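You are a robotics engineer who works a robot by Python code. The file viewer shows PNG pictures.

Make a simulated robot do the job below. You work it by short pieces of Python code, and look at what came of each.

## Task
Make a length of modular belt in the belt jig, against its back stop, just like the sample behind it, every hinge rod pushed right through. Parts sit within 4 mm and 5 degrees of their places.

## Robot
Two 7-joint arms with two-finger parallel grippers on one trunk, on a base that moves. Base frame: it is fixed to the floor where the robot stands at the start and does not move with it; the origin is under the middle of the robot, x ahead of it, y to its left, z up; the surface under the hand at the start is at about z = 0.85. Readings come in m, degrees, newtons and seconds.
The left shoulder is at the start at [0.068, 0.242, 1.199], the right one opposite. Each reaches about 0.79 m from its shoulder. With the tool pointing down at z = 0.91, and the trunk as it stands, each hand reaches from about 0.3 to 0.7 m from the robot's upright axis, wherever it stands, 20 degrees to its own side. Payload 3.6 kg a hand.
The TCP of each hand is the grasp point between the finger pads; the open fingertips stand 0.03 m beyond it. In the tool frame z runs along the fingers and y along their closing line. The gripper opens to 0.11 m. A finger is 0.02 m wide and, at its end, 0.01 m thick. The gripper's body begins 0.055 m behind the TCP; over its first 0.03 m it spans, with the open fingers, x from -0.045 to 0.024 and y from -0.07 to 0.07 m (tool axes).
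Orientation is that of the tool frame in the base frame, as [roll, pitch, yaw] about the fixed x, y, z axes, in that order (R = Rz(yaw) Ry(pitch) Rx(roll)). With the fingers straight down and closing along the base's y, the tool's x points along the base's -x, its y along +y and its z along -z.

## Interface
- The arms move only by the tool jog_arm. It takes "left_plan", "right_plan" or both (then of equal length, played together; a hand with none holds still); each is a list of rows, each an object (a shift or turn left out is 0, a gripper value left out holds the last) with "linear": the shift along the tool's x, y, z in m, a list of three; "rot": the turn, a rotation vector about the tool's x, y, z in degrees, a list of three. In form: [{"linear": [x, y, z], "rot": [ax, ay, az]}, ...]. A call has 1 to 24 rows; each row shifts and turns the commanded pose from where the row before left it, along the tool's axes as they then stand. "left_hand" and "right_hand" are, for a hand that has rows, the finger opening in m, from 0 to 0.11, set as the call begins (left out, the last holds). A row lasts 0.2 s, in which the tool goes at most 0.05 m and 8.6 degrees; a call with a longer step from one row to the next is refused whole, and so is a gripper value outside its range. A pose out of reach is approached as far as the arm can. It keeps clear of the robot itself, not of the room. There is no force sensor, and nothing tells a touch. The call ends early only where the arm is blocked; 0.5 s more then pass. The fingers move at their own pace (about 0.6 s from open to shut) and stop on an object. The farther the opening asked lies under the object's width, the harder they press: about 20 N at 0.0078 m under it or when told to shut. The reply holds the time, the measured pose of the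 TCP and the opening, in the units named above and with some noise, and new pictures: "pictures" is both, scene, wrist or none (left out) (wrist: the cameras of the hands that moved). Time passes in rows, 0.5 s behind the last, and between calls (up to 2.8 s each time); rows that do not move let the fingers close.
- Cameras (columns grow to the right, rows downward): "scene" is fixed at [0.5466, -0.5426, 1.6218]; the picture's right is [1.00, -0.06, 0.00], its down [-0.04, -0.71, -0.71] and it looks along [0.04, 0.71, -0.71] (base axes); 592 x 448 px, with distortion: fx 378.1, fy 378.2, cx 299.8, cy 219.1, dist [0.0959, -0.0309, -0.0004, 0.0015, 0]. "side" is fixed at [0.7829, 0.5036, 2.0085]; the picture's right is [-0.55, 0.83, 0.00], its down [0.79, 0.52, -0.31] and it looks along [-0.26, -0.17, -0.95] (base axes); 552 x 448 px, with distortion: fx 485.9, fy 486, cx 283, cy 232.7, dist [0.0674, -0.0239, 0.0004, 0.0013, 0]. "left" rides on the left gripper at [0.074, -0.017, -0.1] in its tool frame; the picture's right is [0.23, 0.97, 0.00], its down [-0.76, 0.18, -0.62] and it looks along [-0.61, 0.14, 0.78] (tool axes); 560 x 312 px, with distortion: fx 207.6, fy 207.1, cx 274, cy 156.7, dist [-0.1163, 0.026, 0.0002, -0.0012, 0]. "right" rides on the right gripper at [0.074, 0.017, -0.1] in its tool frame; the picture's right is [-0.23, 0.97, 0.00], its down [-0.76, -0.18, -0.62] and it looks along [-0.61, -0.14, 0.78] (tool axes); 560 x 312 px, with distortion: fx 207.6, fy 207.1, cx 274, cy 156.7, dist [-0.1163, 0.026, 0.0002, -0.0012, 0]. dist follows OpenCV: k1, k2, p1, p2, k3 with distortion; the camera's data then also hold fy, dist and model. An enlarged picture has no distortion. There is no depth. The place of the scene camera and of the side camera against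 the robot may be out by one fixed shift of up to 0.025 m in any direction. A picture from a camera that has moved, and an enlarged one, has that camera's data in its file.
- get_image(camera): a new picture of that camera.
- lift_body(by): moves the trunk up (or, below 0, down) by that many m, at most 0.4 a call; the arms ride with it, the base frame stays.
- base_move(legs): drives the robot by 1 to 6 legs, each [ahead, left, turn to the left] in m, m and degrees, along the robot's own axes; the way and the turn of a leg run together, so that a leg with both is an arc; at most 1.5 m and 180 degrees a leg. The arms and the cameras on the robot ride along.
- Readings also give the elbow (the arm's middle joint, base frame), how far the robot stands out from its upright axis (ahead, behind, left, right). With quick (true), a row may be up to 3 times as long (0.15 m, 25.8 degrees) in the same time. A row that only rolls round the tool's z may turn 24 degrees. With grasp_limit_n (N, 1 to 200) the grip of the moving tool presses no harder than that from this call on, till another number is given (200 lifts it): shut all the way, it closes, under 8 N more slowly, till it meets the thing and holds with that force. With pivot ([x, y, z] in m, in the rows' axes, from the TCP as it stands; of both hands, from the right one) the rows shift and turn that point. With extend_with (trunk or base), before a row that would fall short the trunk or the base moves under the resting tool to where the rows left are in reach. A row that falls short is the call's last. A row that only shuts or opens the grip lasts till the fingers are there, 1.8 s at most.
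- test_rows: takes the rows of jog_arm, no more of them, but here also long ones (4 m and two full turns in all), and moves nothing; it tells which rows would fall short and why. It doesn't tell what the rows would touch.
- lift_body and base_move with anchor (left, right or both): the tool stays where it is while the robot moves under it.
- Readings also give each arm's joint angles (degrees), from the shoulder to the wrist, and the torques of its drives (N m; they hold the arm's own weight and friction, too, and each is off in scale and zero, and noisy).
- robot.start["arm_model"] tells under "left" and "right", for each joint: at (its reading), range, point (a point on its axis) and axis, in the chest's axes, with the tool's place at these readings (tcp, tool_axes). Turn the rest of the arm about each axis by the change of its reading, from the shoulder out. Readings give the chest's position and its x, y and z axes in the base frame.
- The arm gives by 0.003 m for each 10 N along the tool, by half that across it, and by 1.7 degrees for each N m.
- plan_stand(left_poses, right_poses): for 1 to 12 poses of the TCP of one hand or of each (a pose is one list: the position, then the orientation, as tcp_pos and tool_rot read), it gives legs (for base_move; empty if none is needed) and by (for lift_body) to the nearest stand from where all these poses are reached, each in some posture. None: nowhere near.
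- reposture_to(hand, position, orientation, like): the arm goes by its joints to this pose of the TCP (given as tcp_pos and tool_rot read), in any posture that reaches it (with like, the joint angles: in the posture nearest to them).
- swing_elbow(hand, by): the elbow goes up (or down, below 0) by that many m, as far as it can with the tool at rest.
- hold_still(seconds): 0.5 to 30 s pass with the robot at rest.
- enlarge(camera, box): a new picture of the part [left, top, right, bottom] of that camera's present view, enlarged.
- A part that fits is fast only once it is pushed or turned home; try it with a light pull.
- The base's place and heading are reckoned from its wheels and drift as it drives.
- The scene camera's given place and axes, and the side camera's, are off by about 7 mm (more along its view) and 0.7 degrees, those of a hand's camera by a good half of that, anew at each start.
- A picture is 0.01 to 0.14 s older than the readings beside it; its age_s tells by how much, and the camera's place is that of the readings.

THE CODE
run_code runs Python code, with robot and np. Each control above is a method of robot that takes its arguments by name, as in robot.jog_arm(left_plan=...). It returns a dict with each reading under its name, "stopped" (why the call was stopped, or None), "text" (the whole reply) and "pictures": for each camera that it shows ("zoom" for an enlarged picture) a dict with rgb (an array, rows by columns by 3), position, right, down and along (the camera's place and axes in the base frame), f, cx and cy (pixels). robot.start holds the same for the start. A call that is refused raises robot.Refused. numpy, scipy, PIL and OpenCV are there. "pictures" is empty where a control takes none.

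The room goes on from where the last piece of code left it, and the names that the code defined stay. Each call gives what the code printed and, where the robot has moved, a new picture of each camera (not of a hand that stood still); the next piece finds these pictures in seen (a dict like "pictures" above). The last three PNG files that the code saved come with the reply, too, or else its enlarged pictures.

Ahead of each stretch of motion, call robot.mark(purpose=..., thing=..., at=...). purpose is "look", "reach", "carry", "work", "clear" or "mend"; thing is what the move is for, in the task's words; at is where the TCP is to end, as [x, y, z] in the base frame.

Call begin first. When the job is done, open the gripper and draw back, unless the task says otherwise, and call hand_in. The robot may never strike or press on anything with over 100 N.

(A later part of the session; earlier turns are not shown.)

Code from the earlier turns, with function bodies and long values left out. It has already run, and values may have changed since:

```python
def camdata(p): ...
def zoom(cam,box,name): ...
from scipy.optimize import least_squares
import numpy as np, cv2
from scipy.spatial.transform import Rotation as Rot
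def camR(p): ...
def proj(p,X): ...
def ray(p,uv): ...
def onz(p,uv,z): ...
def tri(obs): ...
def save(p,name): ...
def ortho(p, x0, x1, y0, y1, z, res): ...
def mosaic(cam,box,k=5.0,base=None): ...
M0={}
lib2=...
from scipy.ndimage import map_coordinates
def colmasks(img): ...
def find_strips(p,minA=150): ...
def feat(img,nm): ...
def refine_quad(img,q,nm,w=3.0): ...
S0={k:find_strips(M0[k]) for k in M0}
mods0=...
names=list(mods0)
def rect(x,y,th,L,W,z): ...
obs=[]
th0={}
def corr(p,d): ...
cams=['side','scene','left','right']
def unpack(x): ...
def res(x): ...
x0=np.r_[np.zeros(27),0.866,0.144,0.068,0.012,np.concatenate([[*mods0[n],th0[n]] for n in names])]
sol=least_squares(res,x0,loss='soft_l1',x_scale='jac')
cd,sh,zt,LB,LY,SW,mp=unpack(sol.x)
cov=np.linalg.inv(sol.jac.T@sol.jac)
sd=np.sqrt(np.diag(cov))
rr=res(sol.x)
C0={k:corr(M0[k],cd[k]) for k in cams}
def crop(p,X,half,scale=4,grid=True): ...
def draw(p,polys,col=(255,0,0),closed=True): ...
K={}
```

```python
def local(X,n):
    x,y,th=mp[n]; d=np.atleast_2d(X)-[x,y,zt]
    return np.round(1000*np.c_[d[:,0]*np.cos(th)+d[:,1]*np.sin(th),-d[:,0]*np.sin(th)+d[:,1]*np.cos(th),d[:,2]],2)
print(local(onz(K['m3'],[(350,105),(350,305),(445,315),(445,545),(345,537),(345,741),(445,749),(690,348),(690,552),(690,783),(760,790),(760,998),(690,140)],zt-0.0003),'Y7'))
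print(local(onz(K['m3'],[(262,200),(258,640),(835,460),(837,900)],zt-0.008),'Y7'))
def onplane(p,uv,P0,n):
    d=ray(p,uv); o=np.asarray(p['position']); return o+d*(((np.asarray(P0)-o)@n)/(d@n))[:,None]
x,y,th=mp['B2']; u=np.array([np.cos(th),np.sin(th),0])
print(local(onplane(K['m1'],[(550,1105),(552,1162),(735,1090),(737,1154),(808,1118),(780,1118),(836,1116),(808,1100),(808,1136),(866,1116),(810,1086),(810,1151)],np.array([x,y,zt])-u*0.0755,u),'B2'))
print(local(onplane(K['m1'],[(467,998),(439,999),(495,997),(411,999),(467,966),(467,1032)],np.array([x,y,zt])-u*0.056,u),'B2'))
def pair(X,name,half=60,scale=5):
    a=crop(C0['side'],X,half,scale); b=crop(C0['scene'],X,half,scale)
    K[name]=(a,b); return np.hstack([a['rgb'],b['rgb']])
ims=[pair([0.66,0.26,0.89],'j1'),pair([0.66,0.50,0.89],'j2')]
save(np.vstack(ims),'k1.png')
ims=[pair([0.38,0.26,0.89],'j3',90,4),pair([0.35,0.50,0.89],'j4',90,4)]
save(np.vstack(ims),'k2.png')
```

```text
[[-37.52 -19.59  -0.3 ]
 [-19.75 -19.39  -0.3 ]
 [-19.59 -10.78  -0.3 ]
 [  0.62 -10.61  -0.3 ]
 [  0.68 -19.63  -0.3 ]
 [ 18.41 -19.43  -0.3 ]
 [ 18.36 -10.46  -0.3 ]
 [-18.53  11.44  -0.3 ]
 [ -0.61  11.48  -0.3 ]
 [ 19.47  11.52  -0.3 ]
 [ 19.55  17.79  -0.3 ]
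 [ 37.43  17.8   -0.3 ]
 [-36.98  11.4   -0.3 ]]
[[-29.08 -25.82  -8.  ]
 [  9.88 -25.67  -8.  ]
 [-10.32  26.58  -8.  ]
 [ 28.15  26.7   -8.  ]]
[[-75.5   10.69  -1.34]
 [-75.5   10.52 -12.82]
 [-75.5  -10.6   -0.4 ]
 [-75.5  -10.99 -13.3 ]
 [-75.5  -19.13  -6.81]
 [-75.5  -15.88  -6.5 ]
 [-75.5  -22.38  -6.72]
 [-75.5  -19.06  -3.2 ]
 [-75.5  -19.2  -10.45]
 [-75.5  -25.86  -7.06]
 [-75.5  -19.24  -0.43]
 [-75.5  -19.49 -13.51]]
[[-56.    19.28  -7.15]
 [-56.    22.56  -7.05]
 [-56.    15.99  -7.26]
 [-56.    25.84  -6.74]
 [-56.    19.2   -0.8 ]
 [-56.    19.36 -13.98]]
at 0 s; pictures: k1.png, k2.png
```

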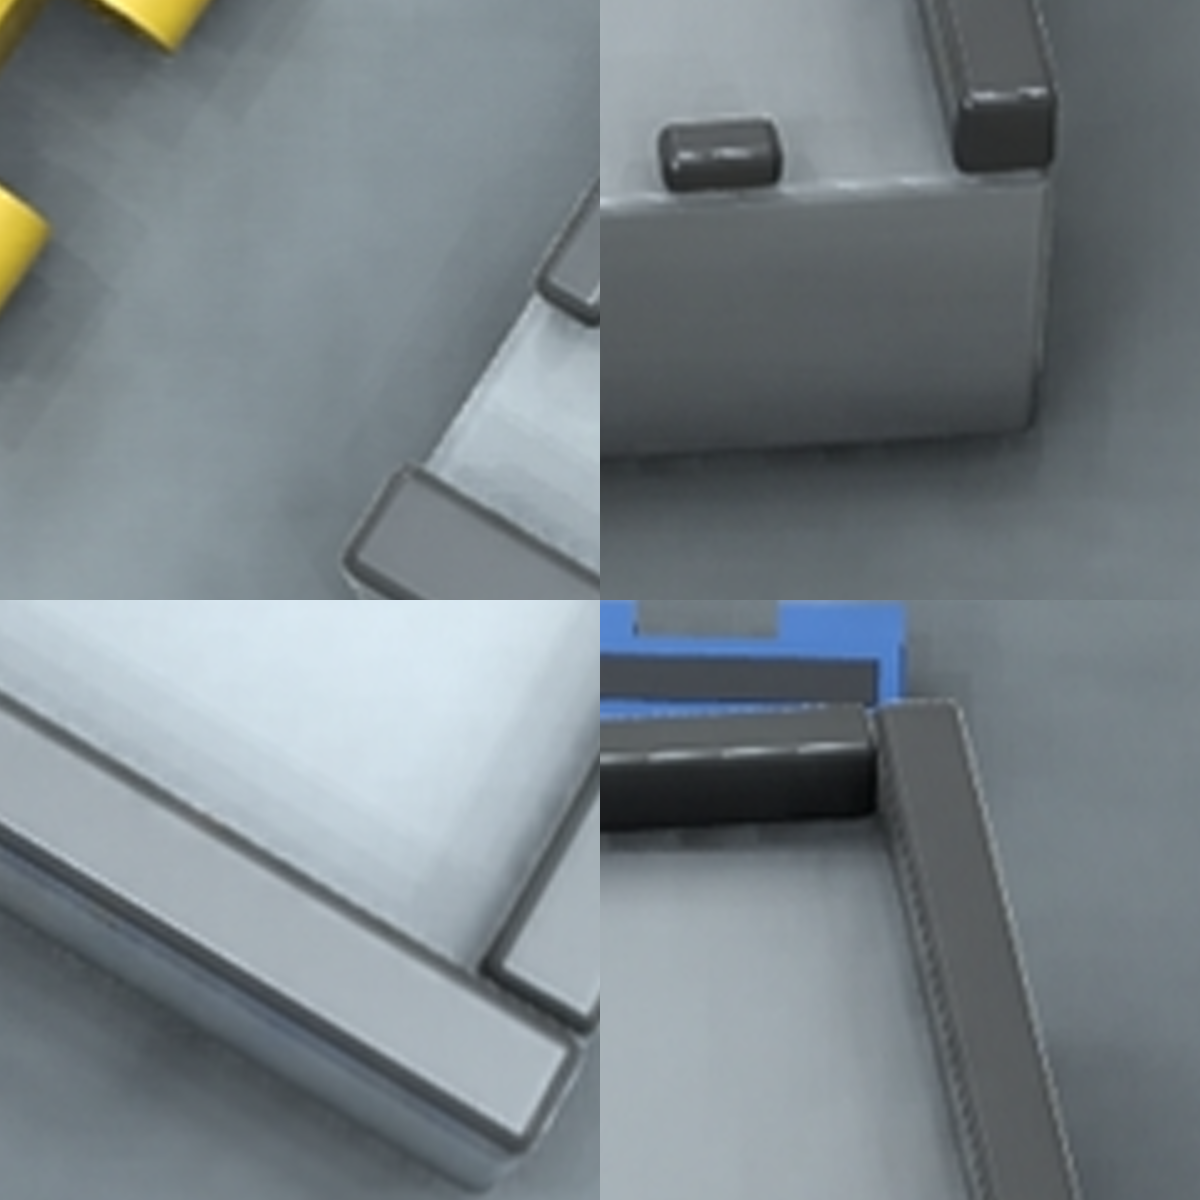

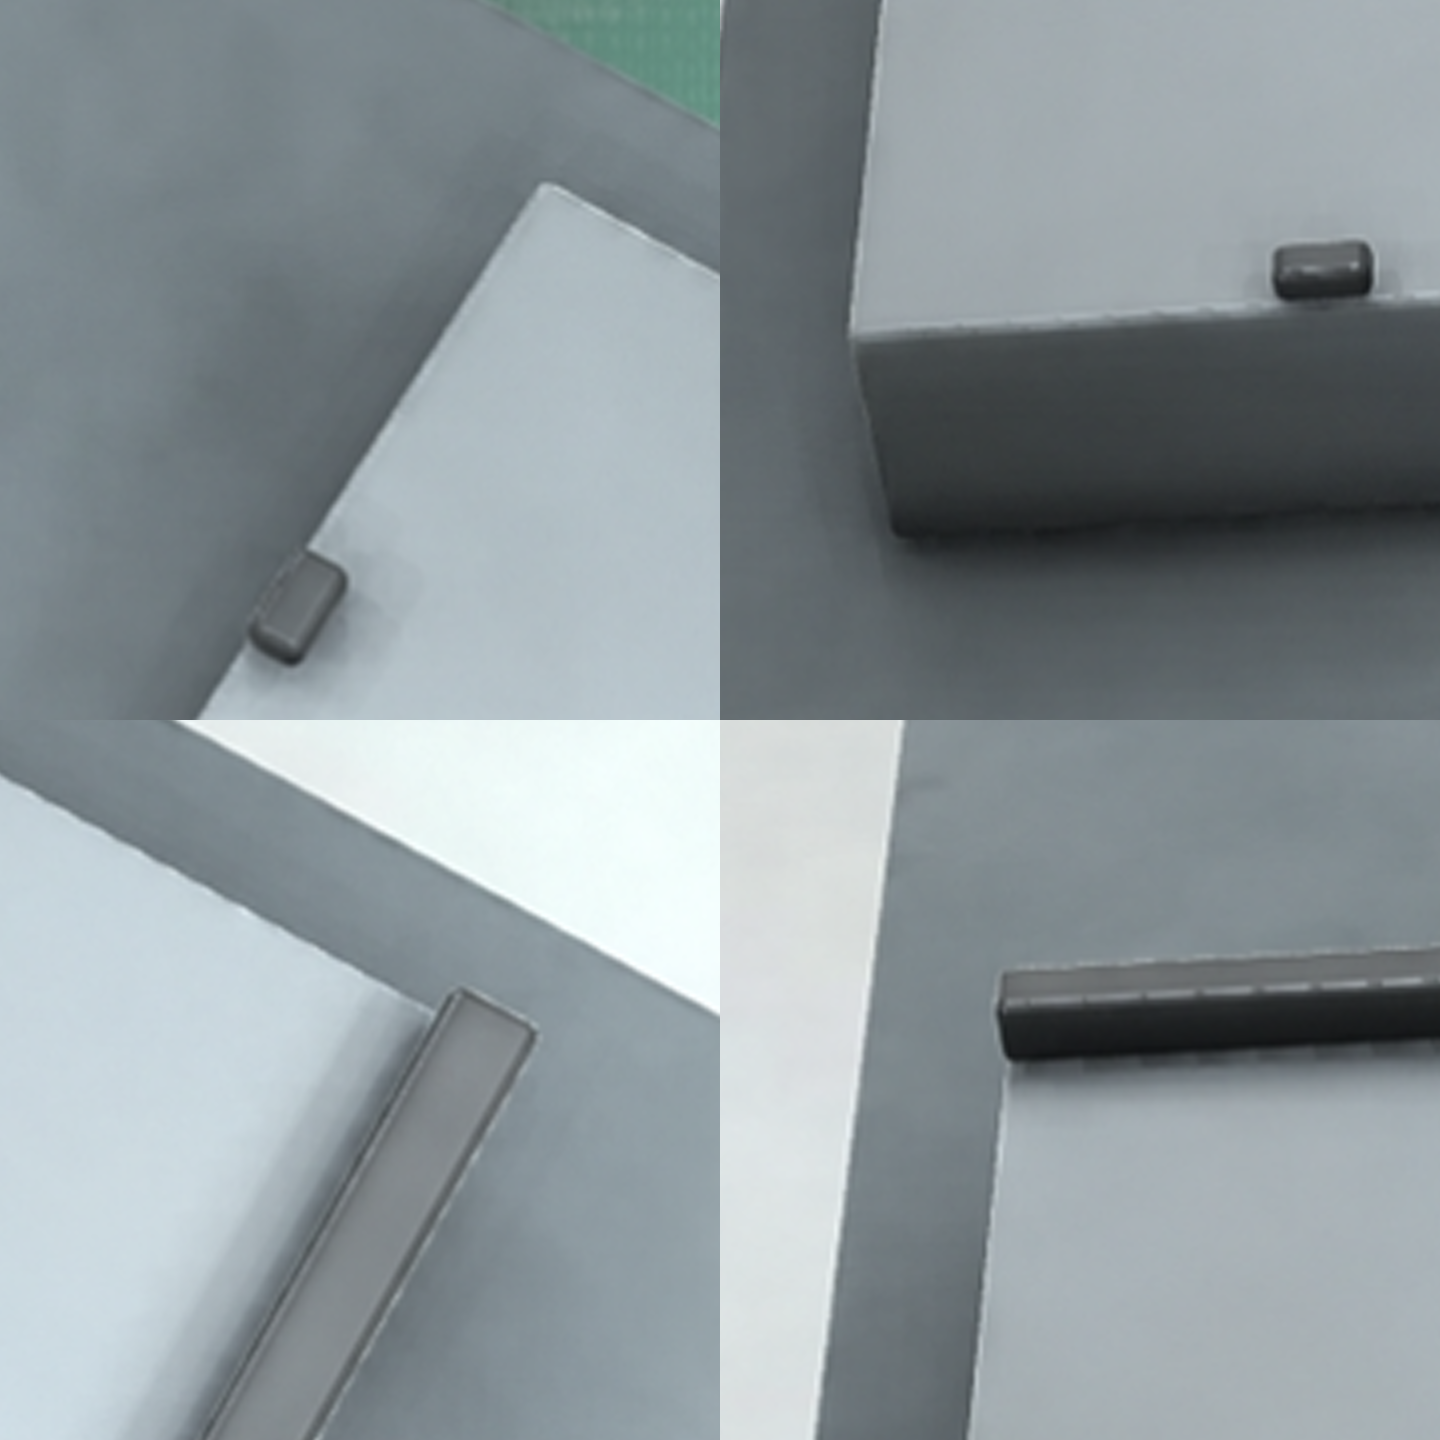

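```python
def T(name,a,b):
    A,B=K[name]; w=A['rgb'].shape[1]
    X,e=tri([(A,a),(B,(b[0]-w,b[1]))]); return np.round(X,4),np.round(np.array(e)*1000,2)
print('stop end top-in',T('j1',(410,470),(962,92))); print('stop end top-out',T('j1',(352,555),(1048,88)))
print('stop far top-out',T('j2',(522,1135-600),(958,702-600)),T('j2',(572,1045-600),(878,708-600)))
print('fence end top',T('j2',(497,962-600),(868,740-600)))
print('plate corner',T('j3',(547,183),(855,335)))
print('fence front top in',T('j4',(462,992-720),(1003,1003-720)),T('j4',(535,1035-720),(1004,972-720)))
print('lug7',T('j3',(302,600),(1322,257)))
zj=0.892
for c in ('side','scene'):
    save(ortho(C0[c],0.33,0.72,0.24,0.56,zj,0.0003),f'o_{c}.png')
```

```text
stop end top-in (array([0.6688, 0.2803, 0.9031]), array([0.21, 0.21]))
stop end top-out (array([0.6783, 0.2804, 0.9032]), array([0.04, 0.04]))
stop far top-out (array([0.6688, 0.527 , 0.9028]), array([0.73, 0.73])) (array([0.659 , 0.5268, 0.9023]), array([0.06, 0.06]))
fence end top (array([0.6567, 0.5174, 0.9035]), array([0.03, 0.03]))
plate corner (array([0.3478, 0.2667, 0.8901]), array([0.26, 0.26]))
fence front top in (array([0.3388, 0.5045, 0.9026]), array([0.22, 0.22])) (array([0.3382, 0.5145, 0.9018]), array([0.05, 0.05]))
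lug7 (array([0.4132, 0.2727, 0.8962]), array([0.26, 0.26]))
at 0 s; pictures: o_side.png, o_scene.png
```

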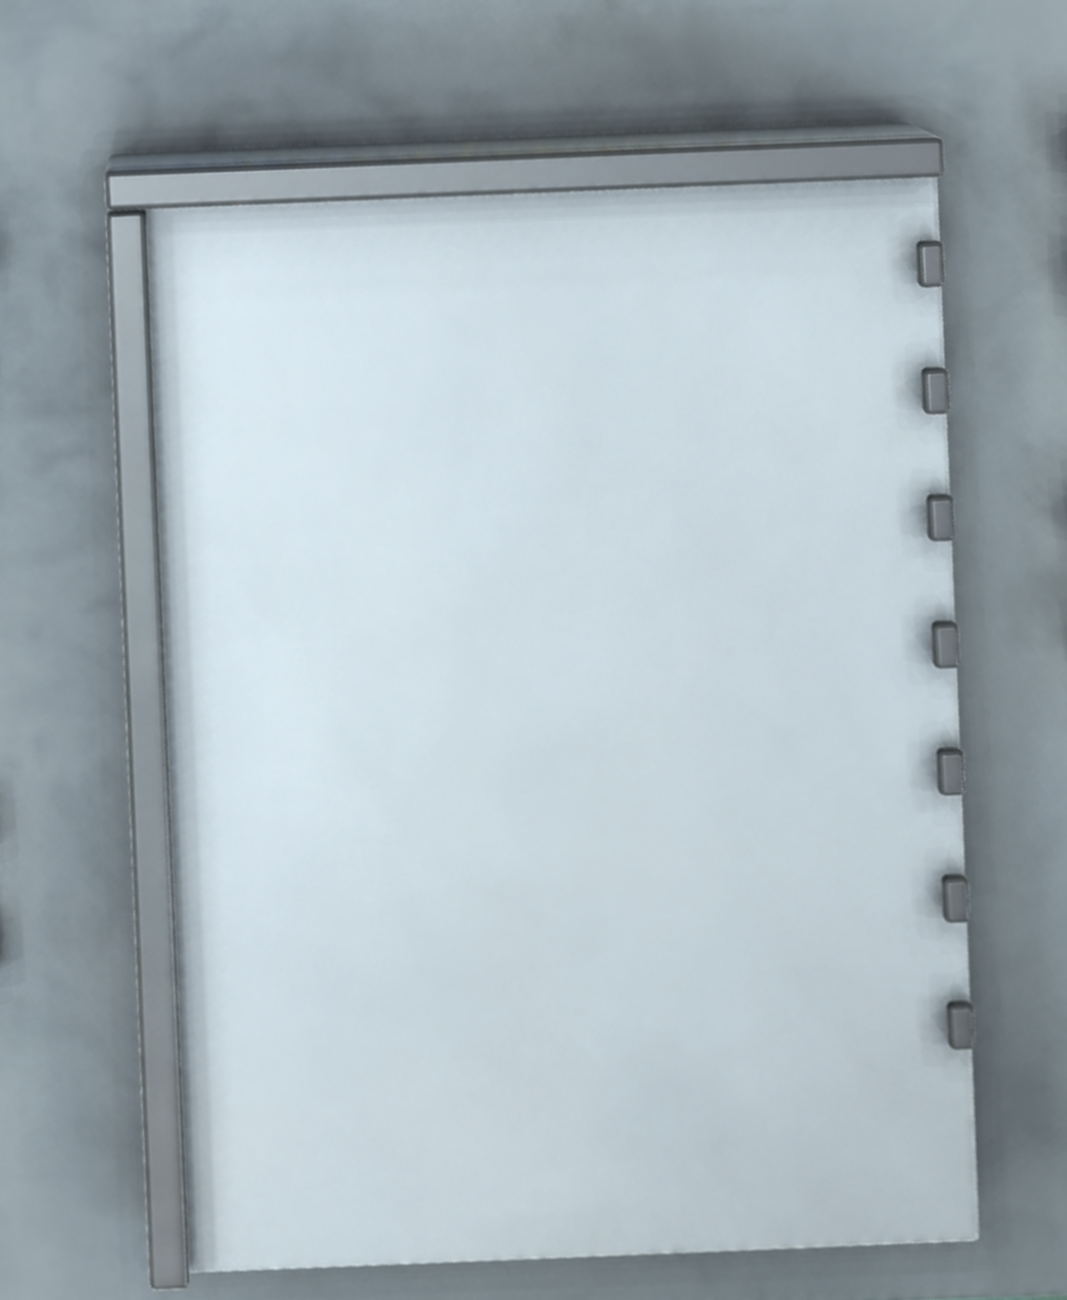

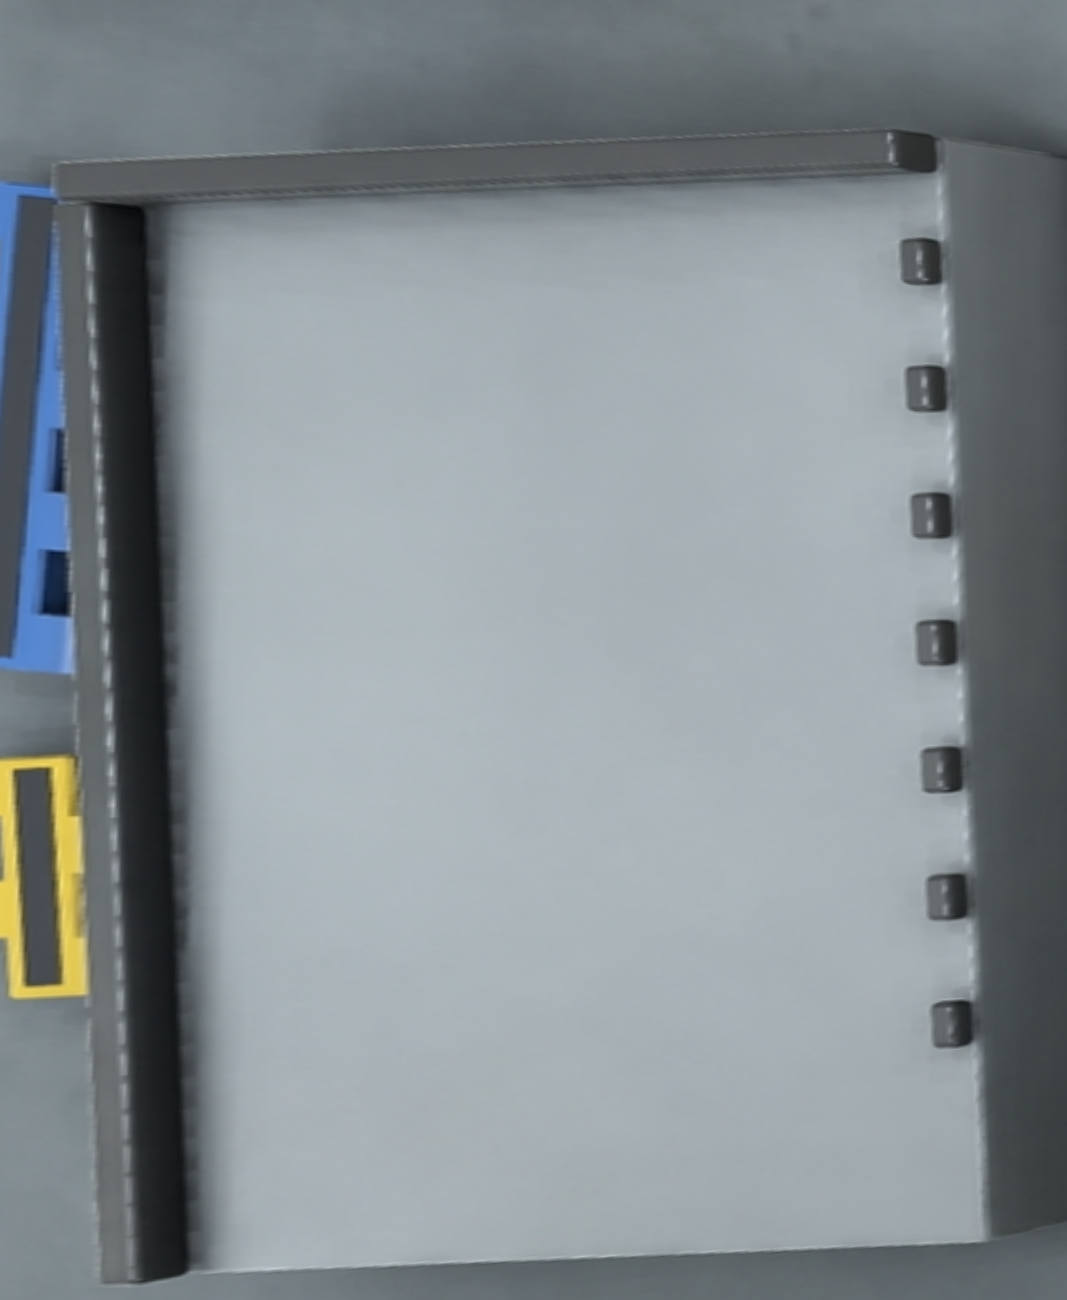

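```python
s=2280/2212
heads_side=[(315,520),(271,579),(223,643),(174,706),(126,770),(78,833)]; tips_side=[(698,747),(656,810),(609,879),(564,945),(517,1014),(471,1081)]
heads_sc=[(721,1316),(804,1309),(892,1301),(978,1294),(1063,1287),(1144,1280)]; tips_sc=[(645,932),(714,927),(788,922),(861,917),(931,912),(999,907)]
rods=[]
for a,b,c,d in zip(heads_side,heads_sc,tips_side,tips_sc):
    H,e1=tri([(C0['side'],np.array(a)*s),(C0['scene'],b)]); Tp,e2=tri([(C0['side'],np.array(c)*s),(C0['scene'],d)])
    rods.append((H,Tp)); print(np.round(H,4),np.round(Tp,4),np.round(np.linalg.norm(Tp-H),4),round(np.degrees(np.arctan2(*(Tp-H)[[1,0]])),2),np.round([e1[0]*1e3,e2[0]*1e3],2))
save(ortho(C0['side'],0.62,0.93,-0.13,0.2,rods[0][0][2],0.00025),'k1.png')
ims=[pair(rods[0][0],'r1',40,7),pair(rods[0][1]-[0,0.008,0],'r2',40,7)]
save(np.vstack(ims),'k2.png')
zoom('side',[335,95,430,185],'k3')
```

```text
[ 0.6581 -0.0927  0.8844] [0.6487 0.1405 0.8841] 0.2334 92.3 [0.08 0.77]
[ 0.6947 -0.0911  0.8841] [0.6853 0.1423 0.8838] 0.2336 92.31 [0.06 0.66]
[ 0.7338 -0.0893  0.8841] [0.7248 0.1439 0.8836] 0.2333 92.21 [0.01 0.42]
[ 0.7722 -0.0881  0.8844] [0.763  0.1453 0.8838] 0.2335 92.26 [0.04 1.18]
[ 0.8102 -0.0865  0.8842] [0.801  0.1469 0.8837] 0.2335 92.26 [0.17 0.79]
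[ 0.8469 -0.085   0.8843] [0.8376 0.1483 0.8839] 0.2335 92.28 [0.08 0.77]
at 0 s; pictures: k1.png, k2.png, k3.png
```

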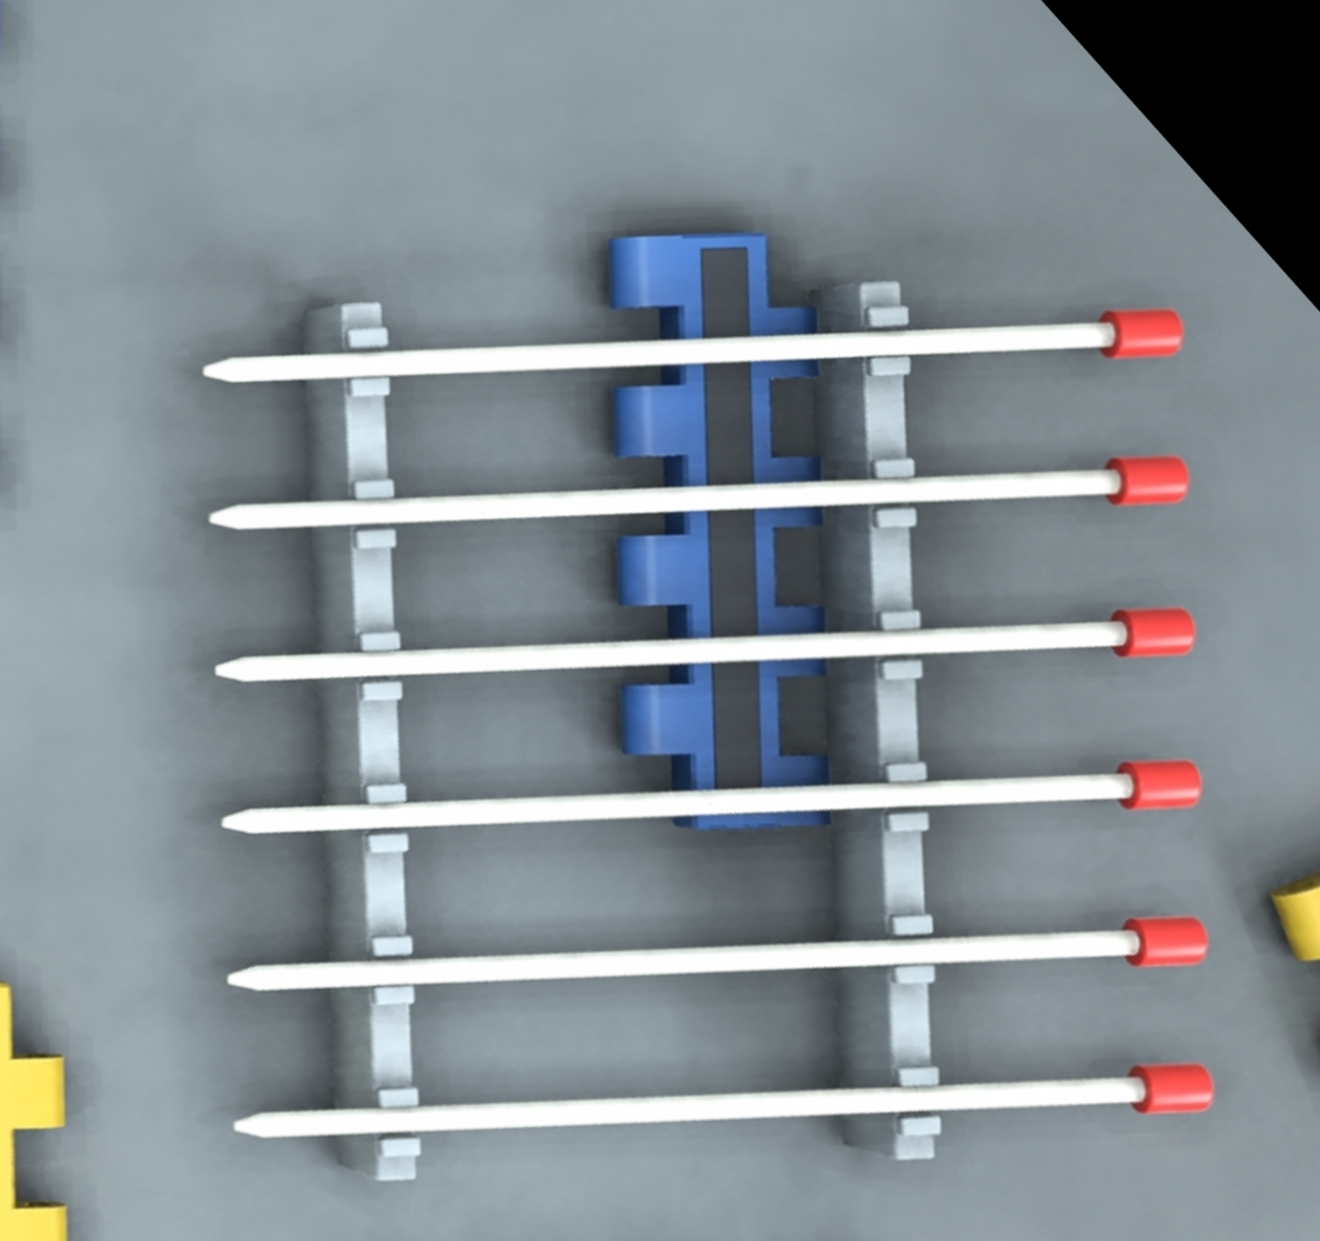

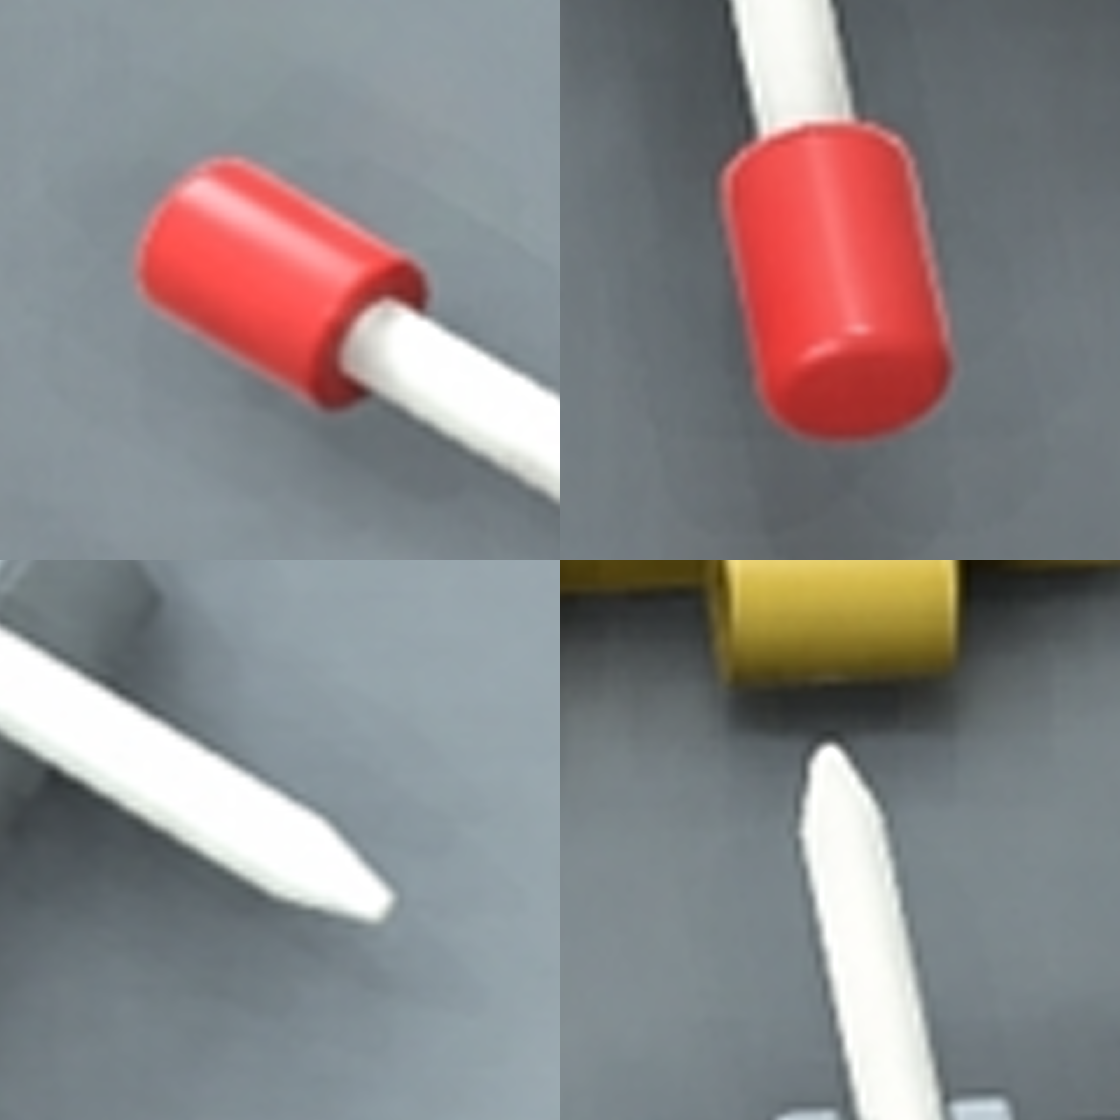

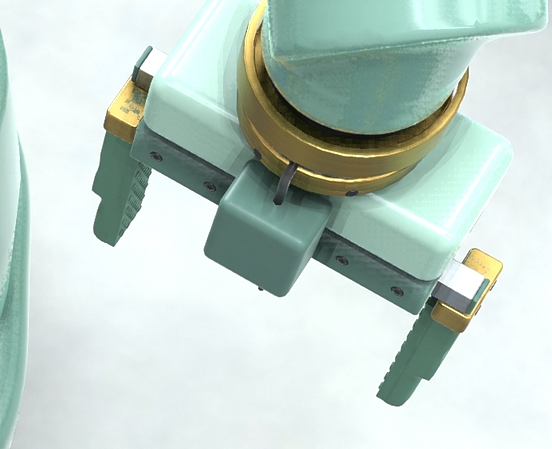

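```python
def Rdown(psi,tilt=0.0):
    # tool pointing down, turned by psi (deg) about base z from the start attitude
    return Rot.from_euler('z',psi,degrees=True).as_matrix()@np.diag([-1.,1.,-1.])
def pose6(p,R): return [float(v) for v in p]+[float(v) for v in Rot.from_matrix(R).as_euler('xyz',degrees=True)]
print(pose6([0,0,0],Rdown(0)))
def ps(L=None,Rr=None):
    kw={}
    if L: kw['left_poses']=L
    if Rr: kw['right_poses']=Rr
    r=robot.plan_stand(**kw); print(r['text']); return r
P=lambda x,y,z,psi: pose6([x,y,z],Rdown(psi))
ps(Rr=[P(0.87,0.243,0.885,-90)])
ps(Rr=[P(0.847,-0.09,0.91,90)])
ps(Rr=[P(0.847,-0.09,0.91,-90)])
ps(Rr=[P(0.61,0.43,0.925,2),P(0.39,0.43,0.925,2),P(0.62,0.27,0.925,92),P(0.43,0.03,0.925,92)])
ps(Rr=[P(0.61,0.43,0.925,2),P(0.39,0.43,0.925,2),P(0.62,0.27,0.925,92),P(0.43,0.03,0.925,92),P(0.847,-0.09,0.91,90),P(0.87,0.2,0.885,90),P(0.48,-0.26,0.885,90),P(0.4,-0.02,0.885,90)],L=[P(0.59,0.68,0.885,90),P(0.43,0.73,0.885,22),P(0.61,0.43,0.925,2)])
```

```text
[0.0, 0.0, 0.0, 180.0, 0.0, 180.0]
legs: [[0.225, 0.225, 0.0], [0.0, 0.0, 60.0]]
by: 0.1
legs: [[0.225, 0.0, 0.0], [0.0, 0.0, 30.0]]
by: 0.0
legs: [[0.225, 0.0, 0.0], [0.0, 0.0, 30.0]]
by: 0.0
legs: [[0.075, 0.375, 0.0], [0.0, 0.0, 15.0]]
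by: 0.0
legs: None
by: None
at 0 s; pictures: scene, side
```

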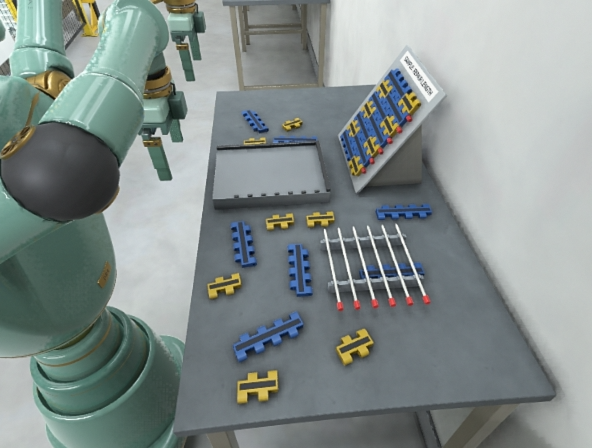

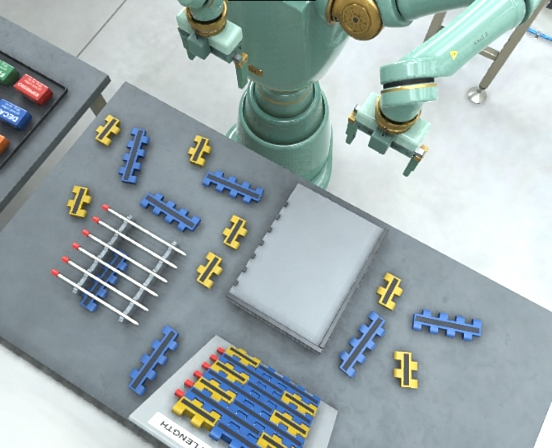

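```python
M1={}
M1['scene']=mosaic('scene',[0,0,296,448],2.5); save(M1['scene'],'k1.png')
M1['side']=mosaic('side',[130,0,552,224],3.0); save(M1['side'],'k2.png')
M1['scene2']=mosaic('scene',[150,330,592,448],3.0); save(M1['scene2'],'k3.png')
```

```text
at 0 s; pictures: k1.png, k2.png, k3.png
```

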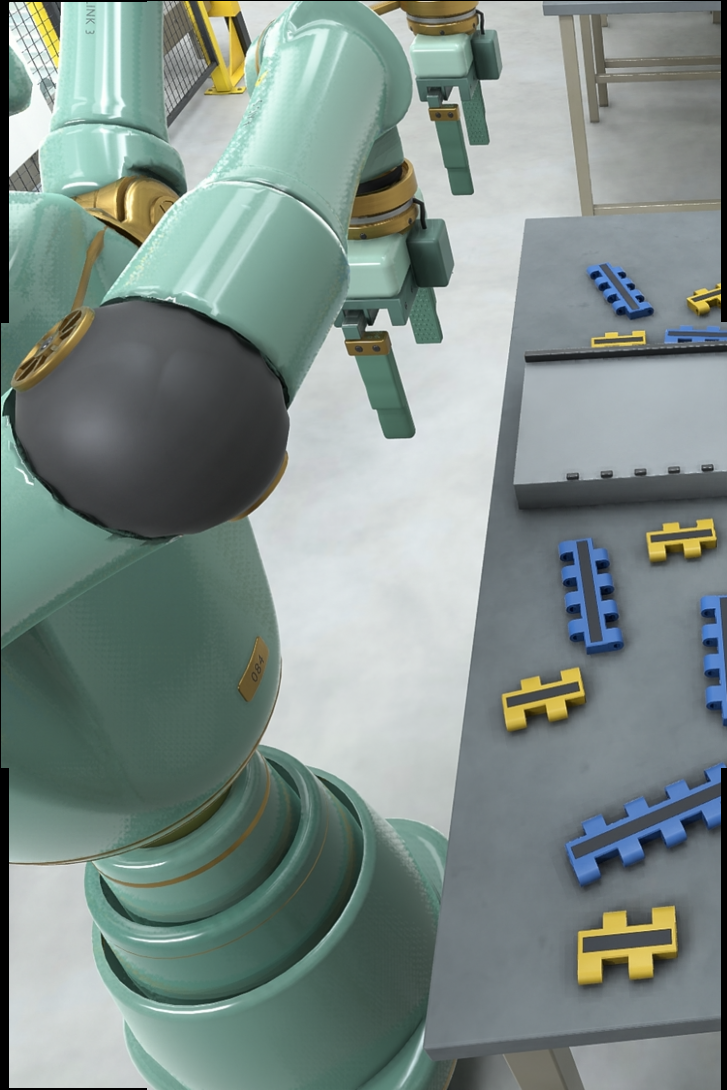

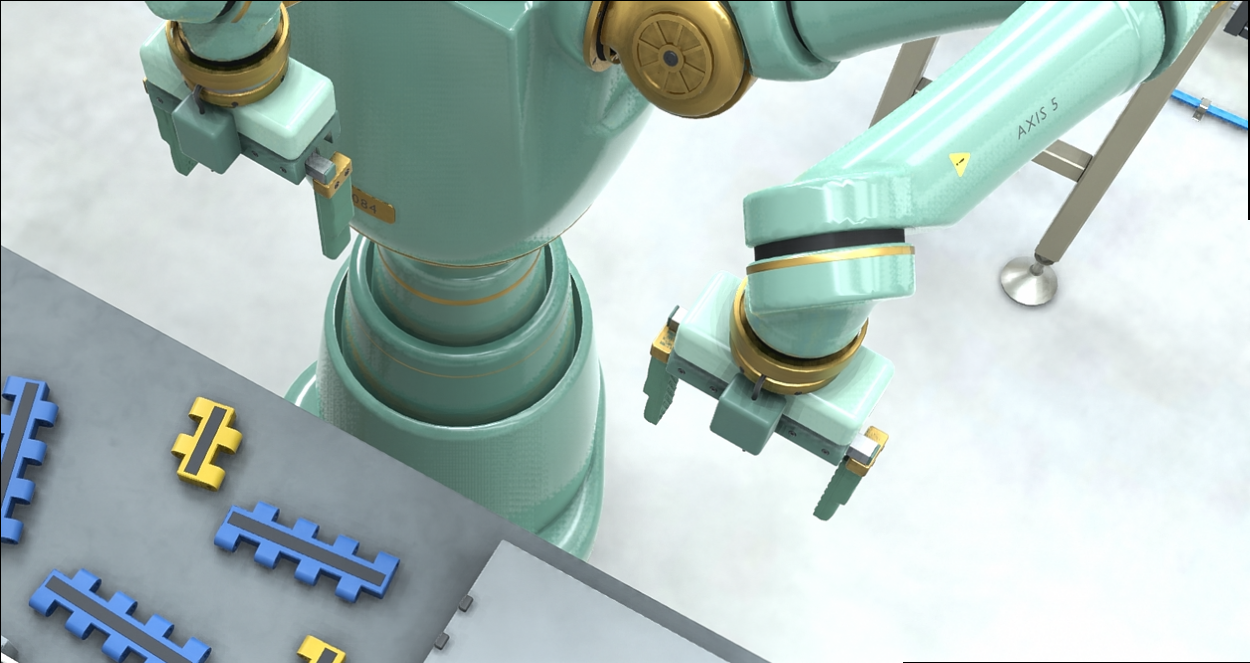

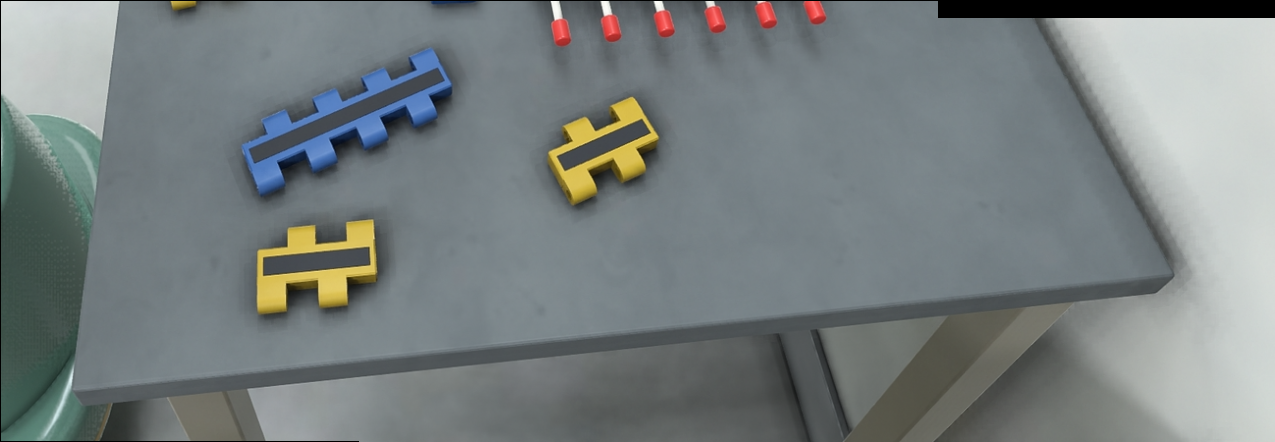

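```python
A=corr(M1['scene'],cd['scene']); B=corr(M1['side'],cd['side']); A2=corr(M1['scene2'],cd['scene'])
print('label',tri([(A,(256,668)),(B,(372,205))]))
print('table edge',onz(B,[(0,246),(770,662)],0.8515),onz(A,[(527,219),(425,1048)],0.8515),onz(A2,[(75,391),(1172,276)],0.8515))
def circ(z,r,c=(0.0034,0.001)):
    t=np.linspace(0,2*np.pi,100); return np.c_[c[0]+r*np.cos(t),c[1]+r*np.sin(t),np.full(100,z)]
# fit circles to the rims
def fitcirc(ob):
    def f(x):
        r=[]
        for p,uv in ob:
            X=onz(p,uv,x[0]); r+=list(np.hypot(X[:,0]-x[2],X[:,1])-x[1])
        return r
    s=least_squares(f,[0.5,0.15,0]); return np.round(s.x,3),np.round(np.abs(s.fun).max(),4)
print('outer rim',fitcirc([(A,[(372,830),(360,790),(330,940),(250,995),(190,1005),(120,985),(95,930)]),(B,[(330,330),(360,390),(420,422),(480,426),(550,400),(588,340),(585,290)])]))
print('mid rim',fitcirc([(A,[(325,810),(305,860),(250,912),(170,935),(110,920),(86,875)]),(B,[(355,270),(375,330),(440,367),(500,365),(555,330),(571,280)])]))
print('belly rim',fitcirc([(A,[(10,862),(100,860),(180,830),(240,780),(275,715),(281,670)]),(B,[(360,232),(420,258),(480,267),(530,255),(570,230),(590,205)])]))
print(robot.test_rows(right_plan=[{'linear':[-0.3,0,0.29],'rot':[0,0,0]}])['text'])
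print(robot.test_rows(right_plan=[{'linear':[-0.35,-0.25,0.29],'rot':[0,0,0]},{'linear':[-0.03,0,0]},{'linear':[-0.03,0,0]},{'linear':[-0.03,0,0]}])['text'])
```

```text
label (array([0.14943564, 0.00292873, 0.91326051]), [0.0003885017949216476, 0.0003885017949215283])
table edge [[ 0.33728691 -0.28660947  0.8515    ]
 [ 0.30394966  0.50536551  0.8515    ]] [[ 0.28731857  0.99186143  0.8515    ]
 [ 0.33809143 -0.30250744  0.8515    ]] [[ 0.33889693 -0.30315094  0.8515    ]
 [ 1.03149336 -0.27488542  0.8515    ]]
outer rim (array([0.546, 0.15 , 0.003]), np.float64(0.0049))
mid rim (array([0.63 , 0.119, 0.002]), np.float64(0.009))
belly rim (array([0.837, 0.14 , 0.001]), np.float64(0.0066))
right hand would fall short: row 1 (row 1: joint 2, 7 at its end (1 is at the shoulder); short by 0.075 m and 0.0 degrees; the last pose is in reach with the trunk moved by -0.15 m; with extend_with the robot looks for a place from which the rows are in reach)
right hand would fall short: row 1, 2, 3, 4 (row 1: joint 7 at its end (1 is at the shoulder); short by 0.094 m and 0.0 degrees; no clear posture reaches the last pose from here; it does with the base 0.1 m ahead and 0.0 to the left and the trunk moved by -0.3; with extend_with the robot looks for a place from which the rows are in reach)
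at 0 s; pictures: scene, side
```

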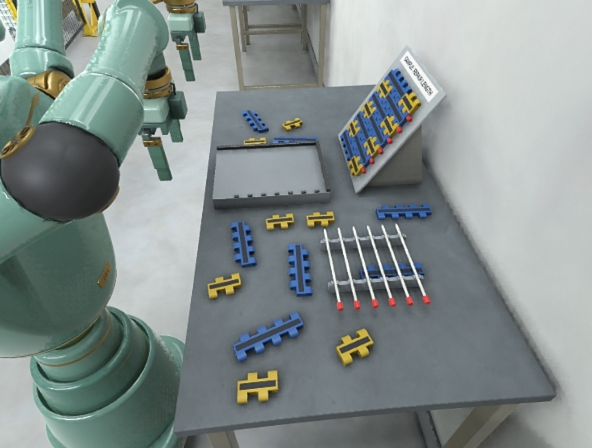

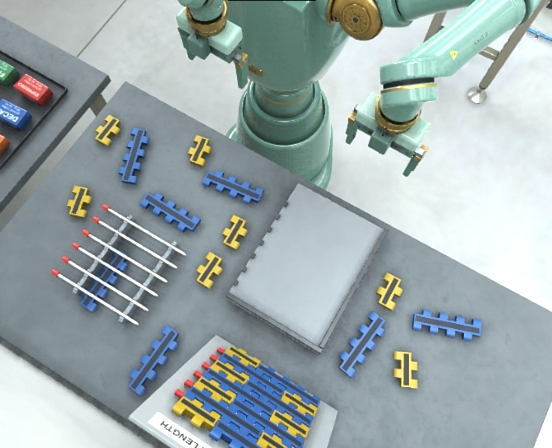

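```python
AM=robot.start['arm_model']
lib3=r'''
def rodr(a,t):
    K=np.array([[0,-a[2],a[1]],[a[2],0,-a[0]],[-a[1],a[0],0]]); return np.eye(3)+np.sin(t)*K+(1-np.cos(t))*K@K
class Arm:
    def __init__(s,m):
        s.at=np.radians(m['at']); s.rg=np.radians(m['range']); s.pt=np.array(m['point']); s.ax=np.array(m['axis']); s.ax/=np.linalg.norm(s.ax,axis=1,keepdims=True)
        s.tcp=np.array(m['tcp']); u,_,vt=np.linalg.svd(np.array(m['tool_axes']).T); s.R0=u@vt
    def fk(s,q):
        R=np.eye(3); t=np.zeros(3); P=[];A=[]
        for i in range(7):
            P.append(R@s.pt[i]+t); A.append(R@s.ax[i])
            Ri=rodr(s.ax[i],q[i]-s.at[i]); t=t+R@(s.pt[i]-Ri@s.pt[i]); R=R@Ri
        p=R@s.tcp+t; P=np.array(P); A=np.array(A)
        J=np.vstack([np.cross(A,p-P).T,A.T])
        return p,R@s.R0,J,P
    def ik(s,p,R,q0,it=60,cent=0.0,marg=0.0):
        q=np.array(q0,float); mid=s.rg.mean(1); hw=(s.rg[:,1]-s.rg[:,0])/2; lo=s.rg[:,0]+marg; hi=s.rg[:,1]-marg
        W=np.array([1,1,1,.25,.25,.25])
        for k in range(it):
            pp,RR,J,P=s.fk(q); e=np.r_[p-pp,Rot.from_matrix(R@RR.T).as_rotvec()]*W; J=J*W[:,None]
            if np.linalg.norm(e)<1e-4 and (cent==0 or k>8): break
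            free=np.ones(7)
            for _ in range(3):
                Jf=J*free; Ji=Jf.T@np.linalg.inv(Jf@Jf.T+2e-4*np.eye(6)); dq=Ji@e
                if cent and k<8:
                    g=-((q-mid)/hw)**5/hw*free; dq+=cent*(np.eye(7)-Ji@Jf)@g
                bad=((q<=lo+1e-9)&(dq<0))|((q>=hi-1e-9)&(dq>0))
                if not bad.any(): break
                free[bad]=0
            m=np.abs(dq).max()
            if m>0.25: dq*=0.25/m
            q=np.clip(q+dq,lo,hi)
        pp,RR,J,P=s.fk(q); e=np.r_[p-pp,Rot.from_matrix(R@RR.T).as_rotvec()]*W
        return q,np.linalg.norm(e),P
    def margin(s,q): return np.degrees(np.minimum(q-s.rg[:,0],s.rg[:,1]-q))
'''
open('lib3.py','w').write(lib3); exec(lib3)
arms={h:Arm(AM[h]) for h in ('left','right')}
Rc0=np.array(robot.start['chest axes']).T; pc0=np.array(robot.start['chest position'])
def chest(bx,by,h,lift):
    Rh=Rot.from_euler('z',h,degrees=True).as_matrix()
    return np.array([bx,by,0])+Rh@(pc0-[0.0034,0.001,0])+[0,0,lift],Rh@Rc0
for h in arms:
    p,R,J,Pj=arms[h].fk(arms[h].at); print(pc0+Rc0@p, np.round(Rc0@R,3)); print(np.round(pc0+Pj@Rc0.T,3))
rng=np.random.default_rng(0)
def allsol(h,pw,Rw,st,n=40):
    pc,Rc=chest(*st); p=Rc.T@(np.array(pw)-pc); R=Rc.T@Rw; a=arms[h]; out=[]
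    for i in range(n):
        q,e,Pj=a.ik(p,R,rng.uniform(a.rg[:,0],a.rg[:,1])*0.8,it=80)
        if e<5e-4:
            for _ in range(6): q,e,Pj=a.ik(p,R,q,cent=0.3)
            if e<5e-4: out.append((np.round(np.degrees(q)).astype(int).tolist(),int(a.margin(q).min()),np.round(pc+Rc@Pj[3],2).tolist()))
    o=[]
    for x in sorted(out,key=lambda x:-x[1]):
        if all(np.abs(np.array(x[0])-y[0]).max()>25 for y in o): o.append(x)
    return o
for pw,psi in (([0.6,0.4,0.925],2),([0.6,0.05,0.925],-88),([0.6,0.05,0.925],92)):
    print(pw,psi)
    for x in allsol('right',pw,Rdown(psi),(0.13,0.25,20,0)): print('  ',x)
```

```text
[0.33542044 0.42461008 1.21273516] [[-1.    -0.001  0.001]
 [-0.001  1.     0.001]
 [-0.001  0.001 -1.   ]]
[[0.068 0.174 1.199]
 [0.068 0.242 1.199]
 [0.054 0.315 1.256]
 [0.052 0.484 1.398]
 [0.147 0.479 1.412]
 [0.335 0.424 1.403]
 [0.335 0.424 1.348]]
[0.34176102 0.06230802 1.20154991] [[-1.    -0.    -0.001]
 [-0.     1.     0.   ]
 [ 0.001  0.    -1.   ]]
[[ 0.068 -0.173  1.199]
 [ 0.068 -0.241  1.199]
 [ 0.148 -0.245  1.246]
 [ 0.336 -0.225  1.36 ]
 [ 0.355 -0.133  1.38 ]
 [ 0.342  0.062  1.392]
 [ 0.342  0.062  1.337]]
[0.6, 0.4, 0.925] 2
   ([81, 12, -82, 82, 110, -112, 124], 35, [0.57, 0.11, 1.11])
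   ([97, 11, -104, 82, -116, 90, -117], 34, [0.58, 0.12, 1.19])
[0.6, 0.05, 0.925] -88
   ([84, 76, -92, 123, -130, 95, -53], 20, [0.47, -0.2, 1.17])
   ([60, 75, -65, 123, -136, 103, -58], 20, [0.46, -0.2, 1.14])
   ([-39, 122, 17, 123, -104, 59, -37], 20, [0.5, -0.15, 1.3])
   ([-36, 129, 11, 123, 109, -51, 171], 0, [0.5, -0.13, 1.32])
   ([20, 47, -7, 123, 163, 163, -113], 0, [0.42, -0.14, 0.99])
   ([131, -15, 146, 123, -89, -42, 32], 0, [0.5, 0.2, 1.34])
[0.6, 0.05, 0.925] 92
   ([-40, 120, 19, 123, 107, -61, -5], 20, [0.5, -0.16, 1.29])
   ([48, 73, -51, 123, 109, -109, 8], 20, [0.45, -0.2, 1.13])
   ([77, 76, -84, 123, -131, 97, 126], 20, [0.47, -0.2, 1.17])
   ([-40, 120, 20, 123, -106, 62, 142], 20, [0.5, -0.16, 1.29])
   ([55, 74, -58, 123, -138, 106, 121], 20, [0.46, -0.2, 1.14])
   ([79, 76, -86, 123, 108, -96, 5], 20, [0.47, -0.2, 1.17])
   ([130, -16, 146, 123, -88, -43, -148], 1, [0.5, 0.2, 1.34])
   ([20, 47, -7, 123, 162, 164, 66], 0, [0.42, -0.14, 0.99])
at 0 s; pictures: none, as the robot has not moved
```

```python
print('board low -y',tri([(C0['side'],np.array((846,1136))*s),(C0['scene'],(802,753))]))
print('board top -y',tri([(C0['side'],np.array((430,1524))*s),(C0['scene'],(1237,275))]))
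print('board low +y',tri([(C0['side'],np.array((1431,1498))*s),(C0['scene'],(711,468))]))
save(ortho(C0['side'],0.68,0.92,-0.08,0.14,zt,0.0002),'k1.png')
save(ortho(C0['scene'],0.68,0.92,-0.08,0.14,zt,0.0002),'k2.png')
```

```text
board low -y (array([0.76150737, 0.30651646, 0.85948197]), [0.0004887010708548942, 0.000488701070855116])
board top -y (array([0.94834659, 0.31378265, 1.1539915 ]), [0.0001927581760802653, 0.00019275817608050235])
board low +y (array([0.74839699, 0.62450111, 0.85678485]), [0.0005515410491441624, 0.0005515410491440111])
at 0 s; pictures: k1.png, k2.png
```

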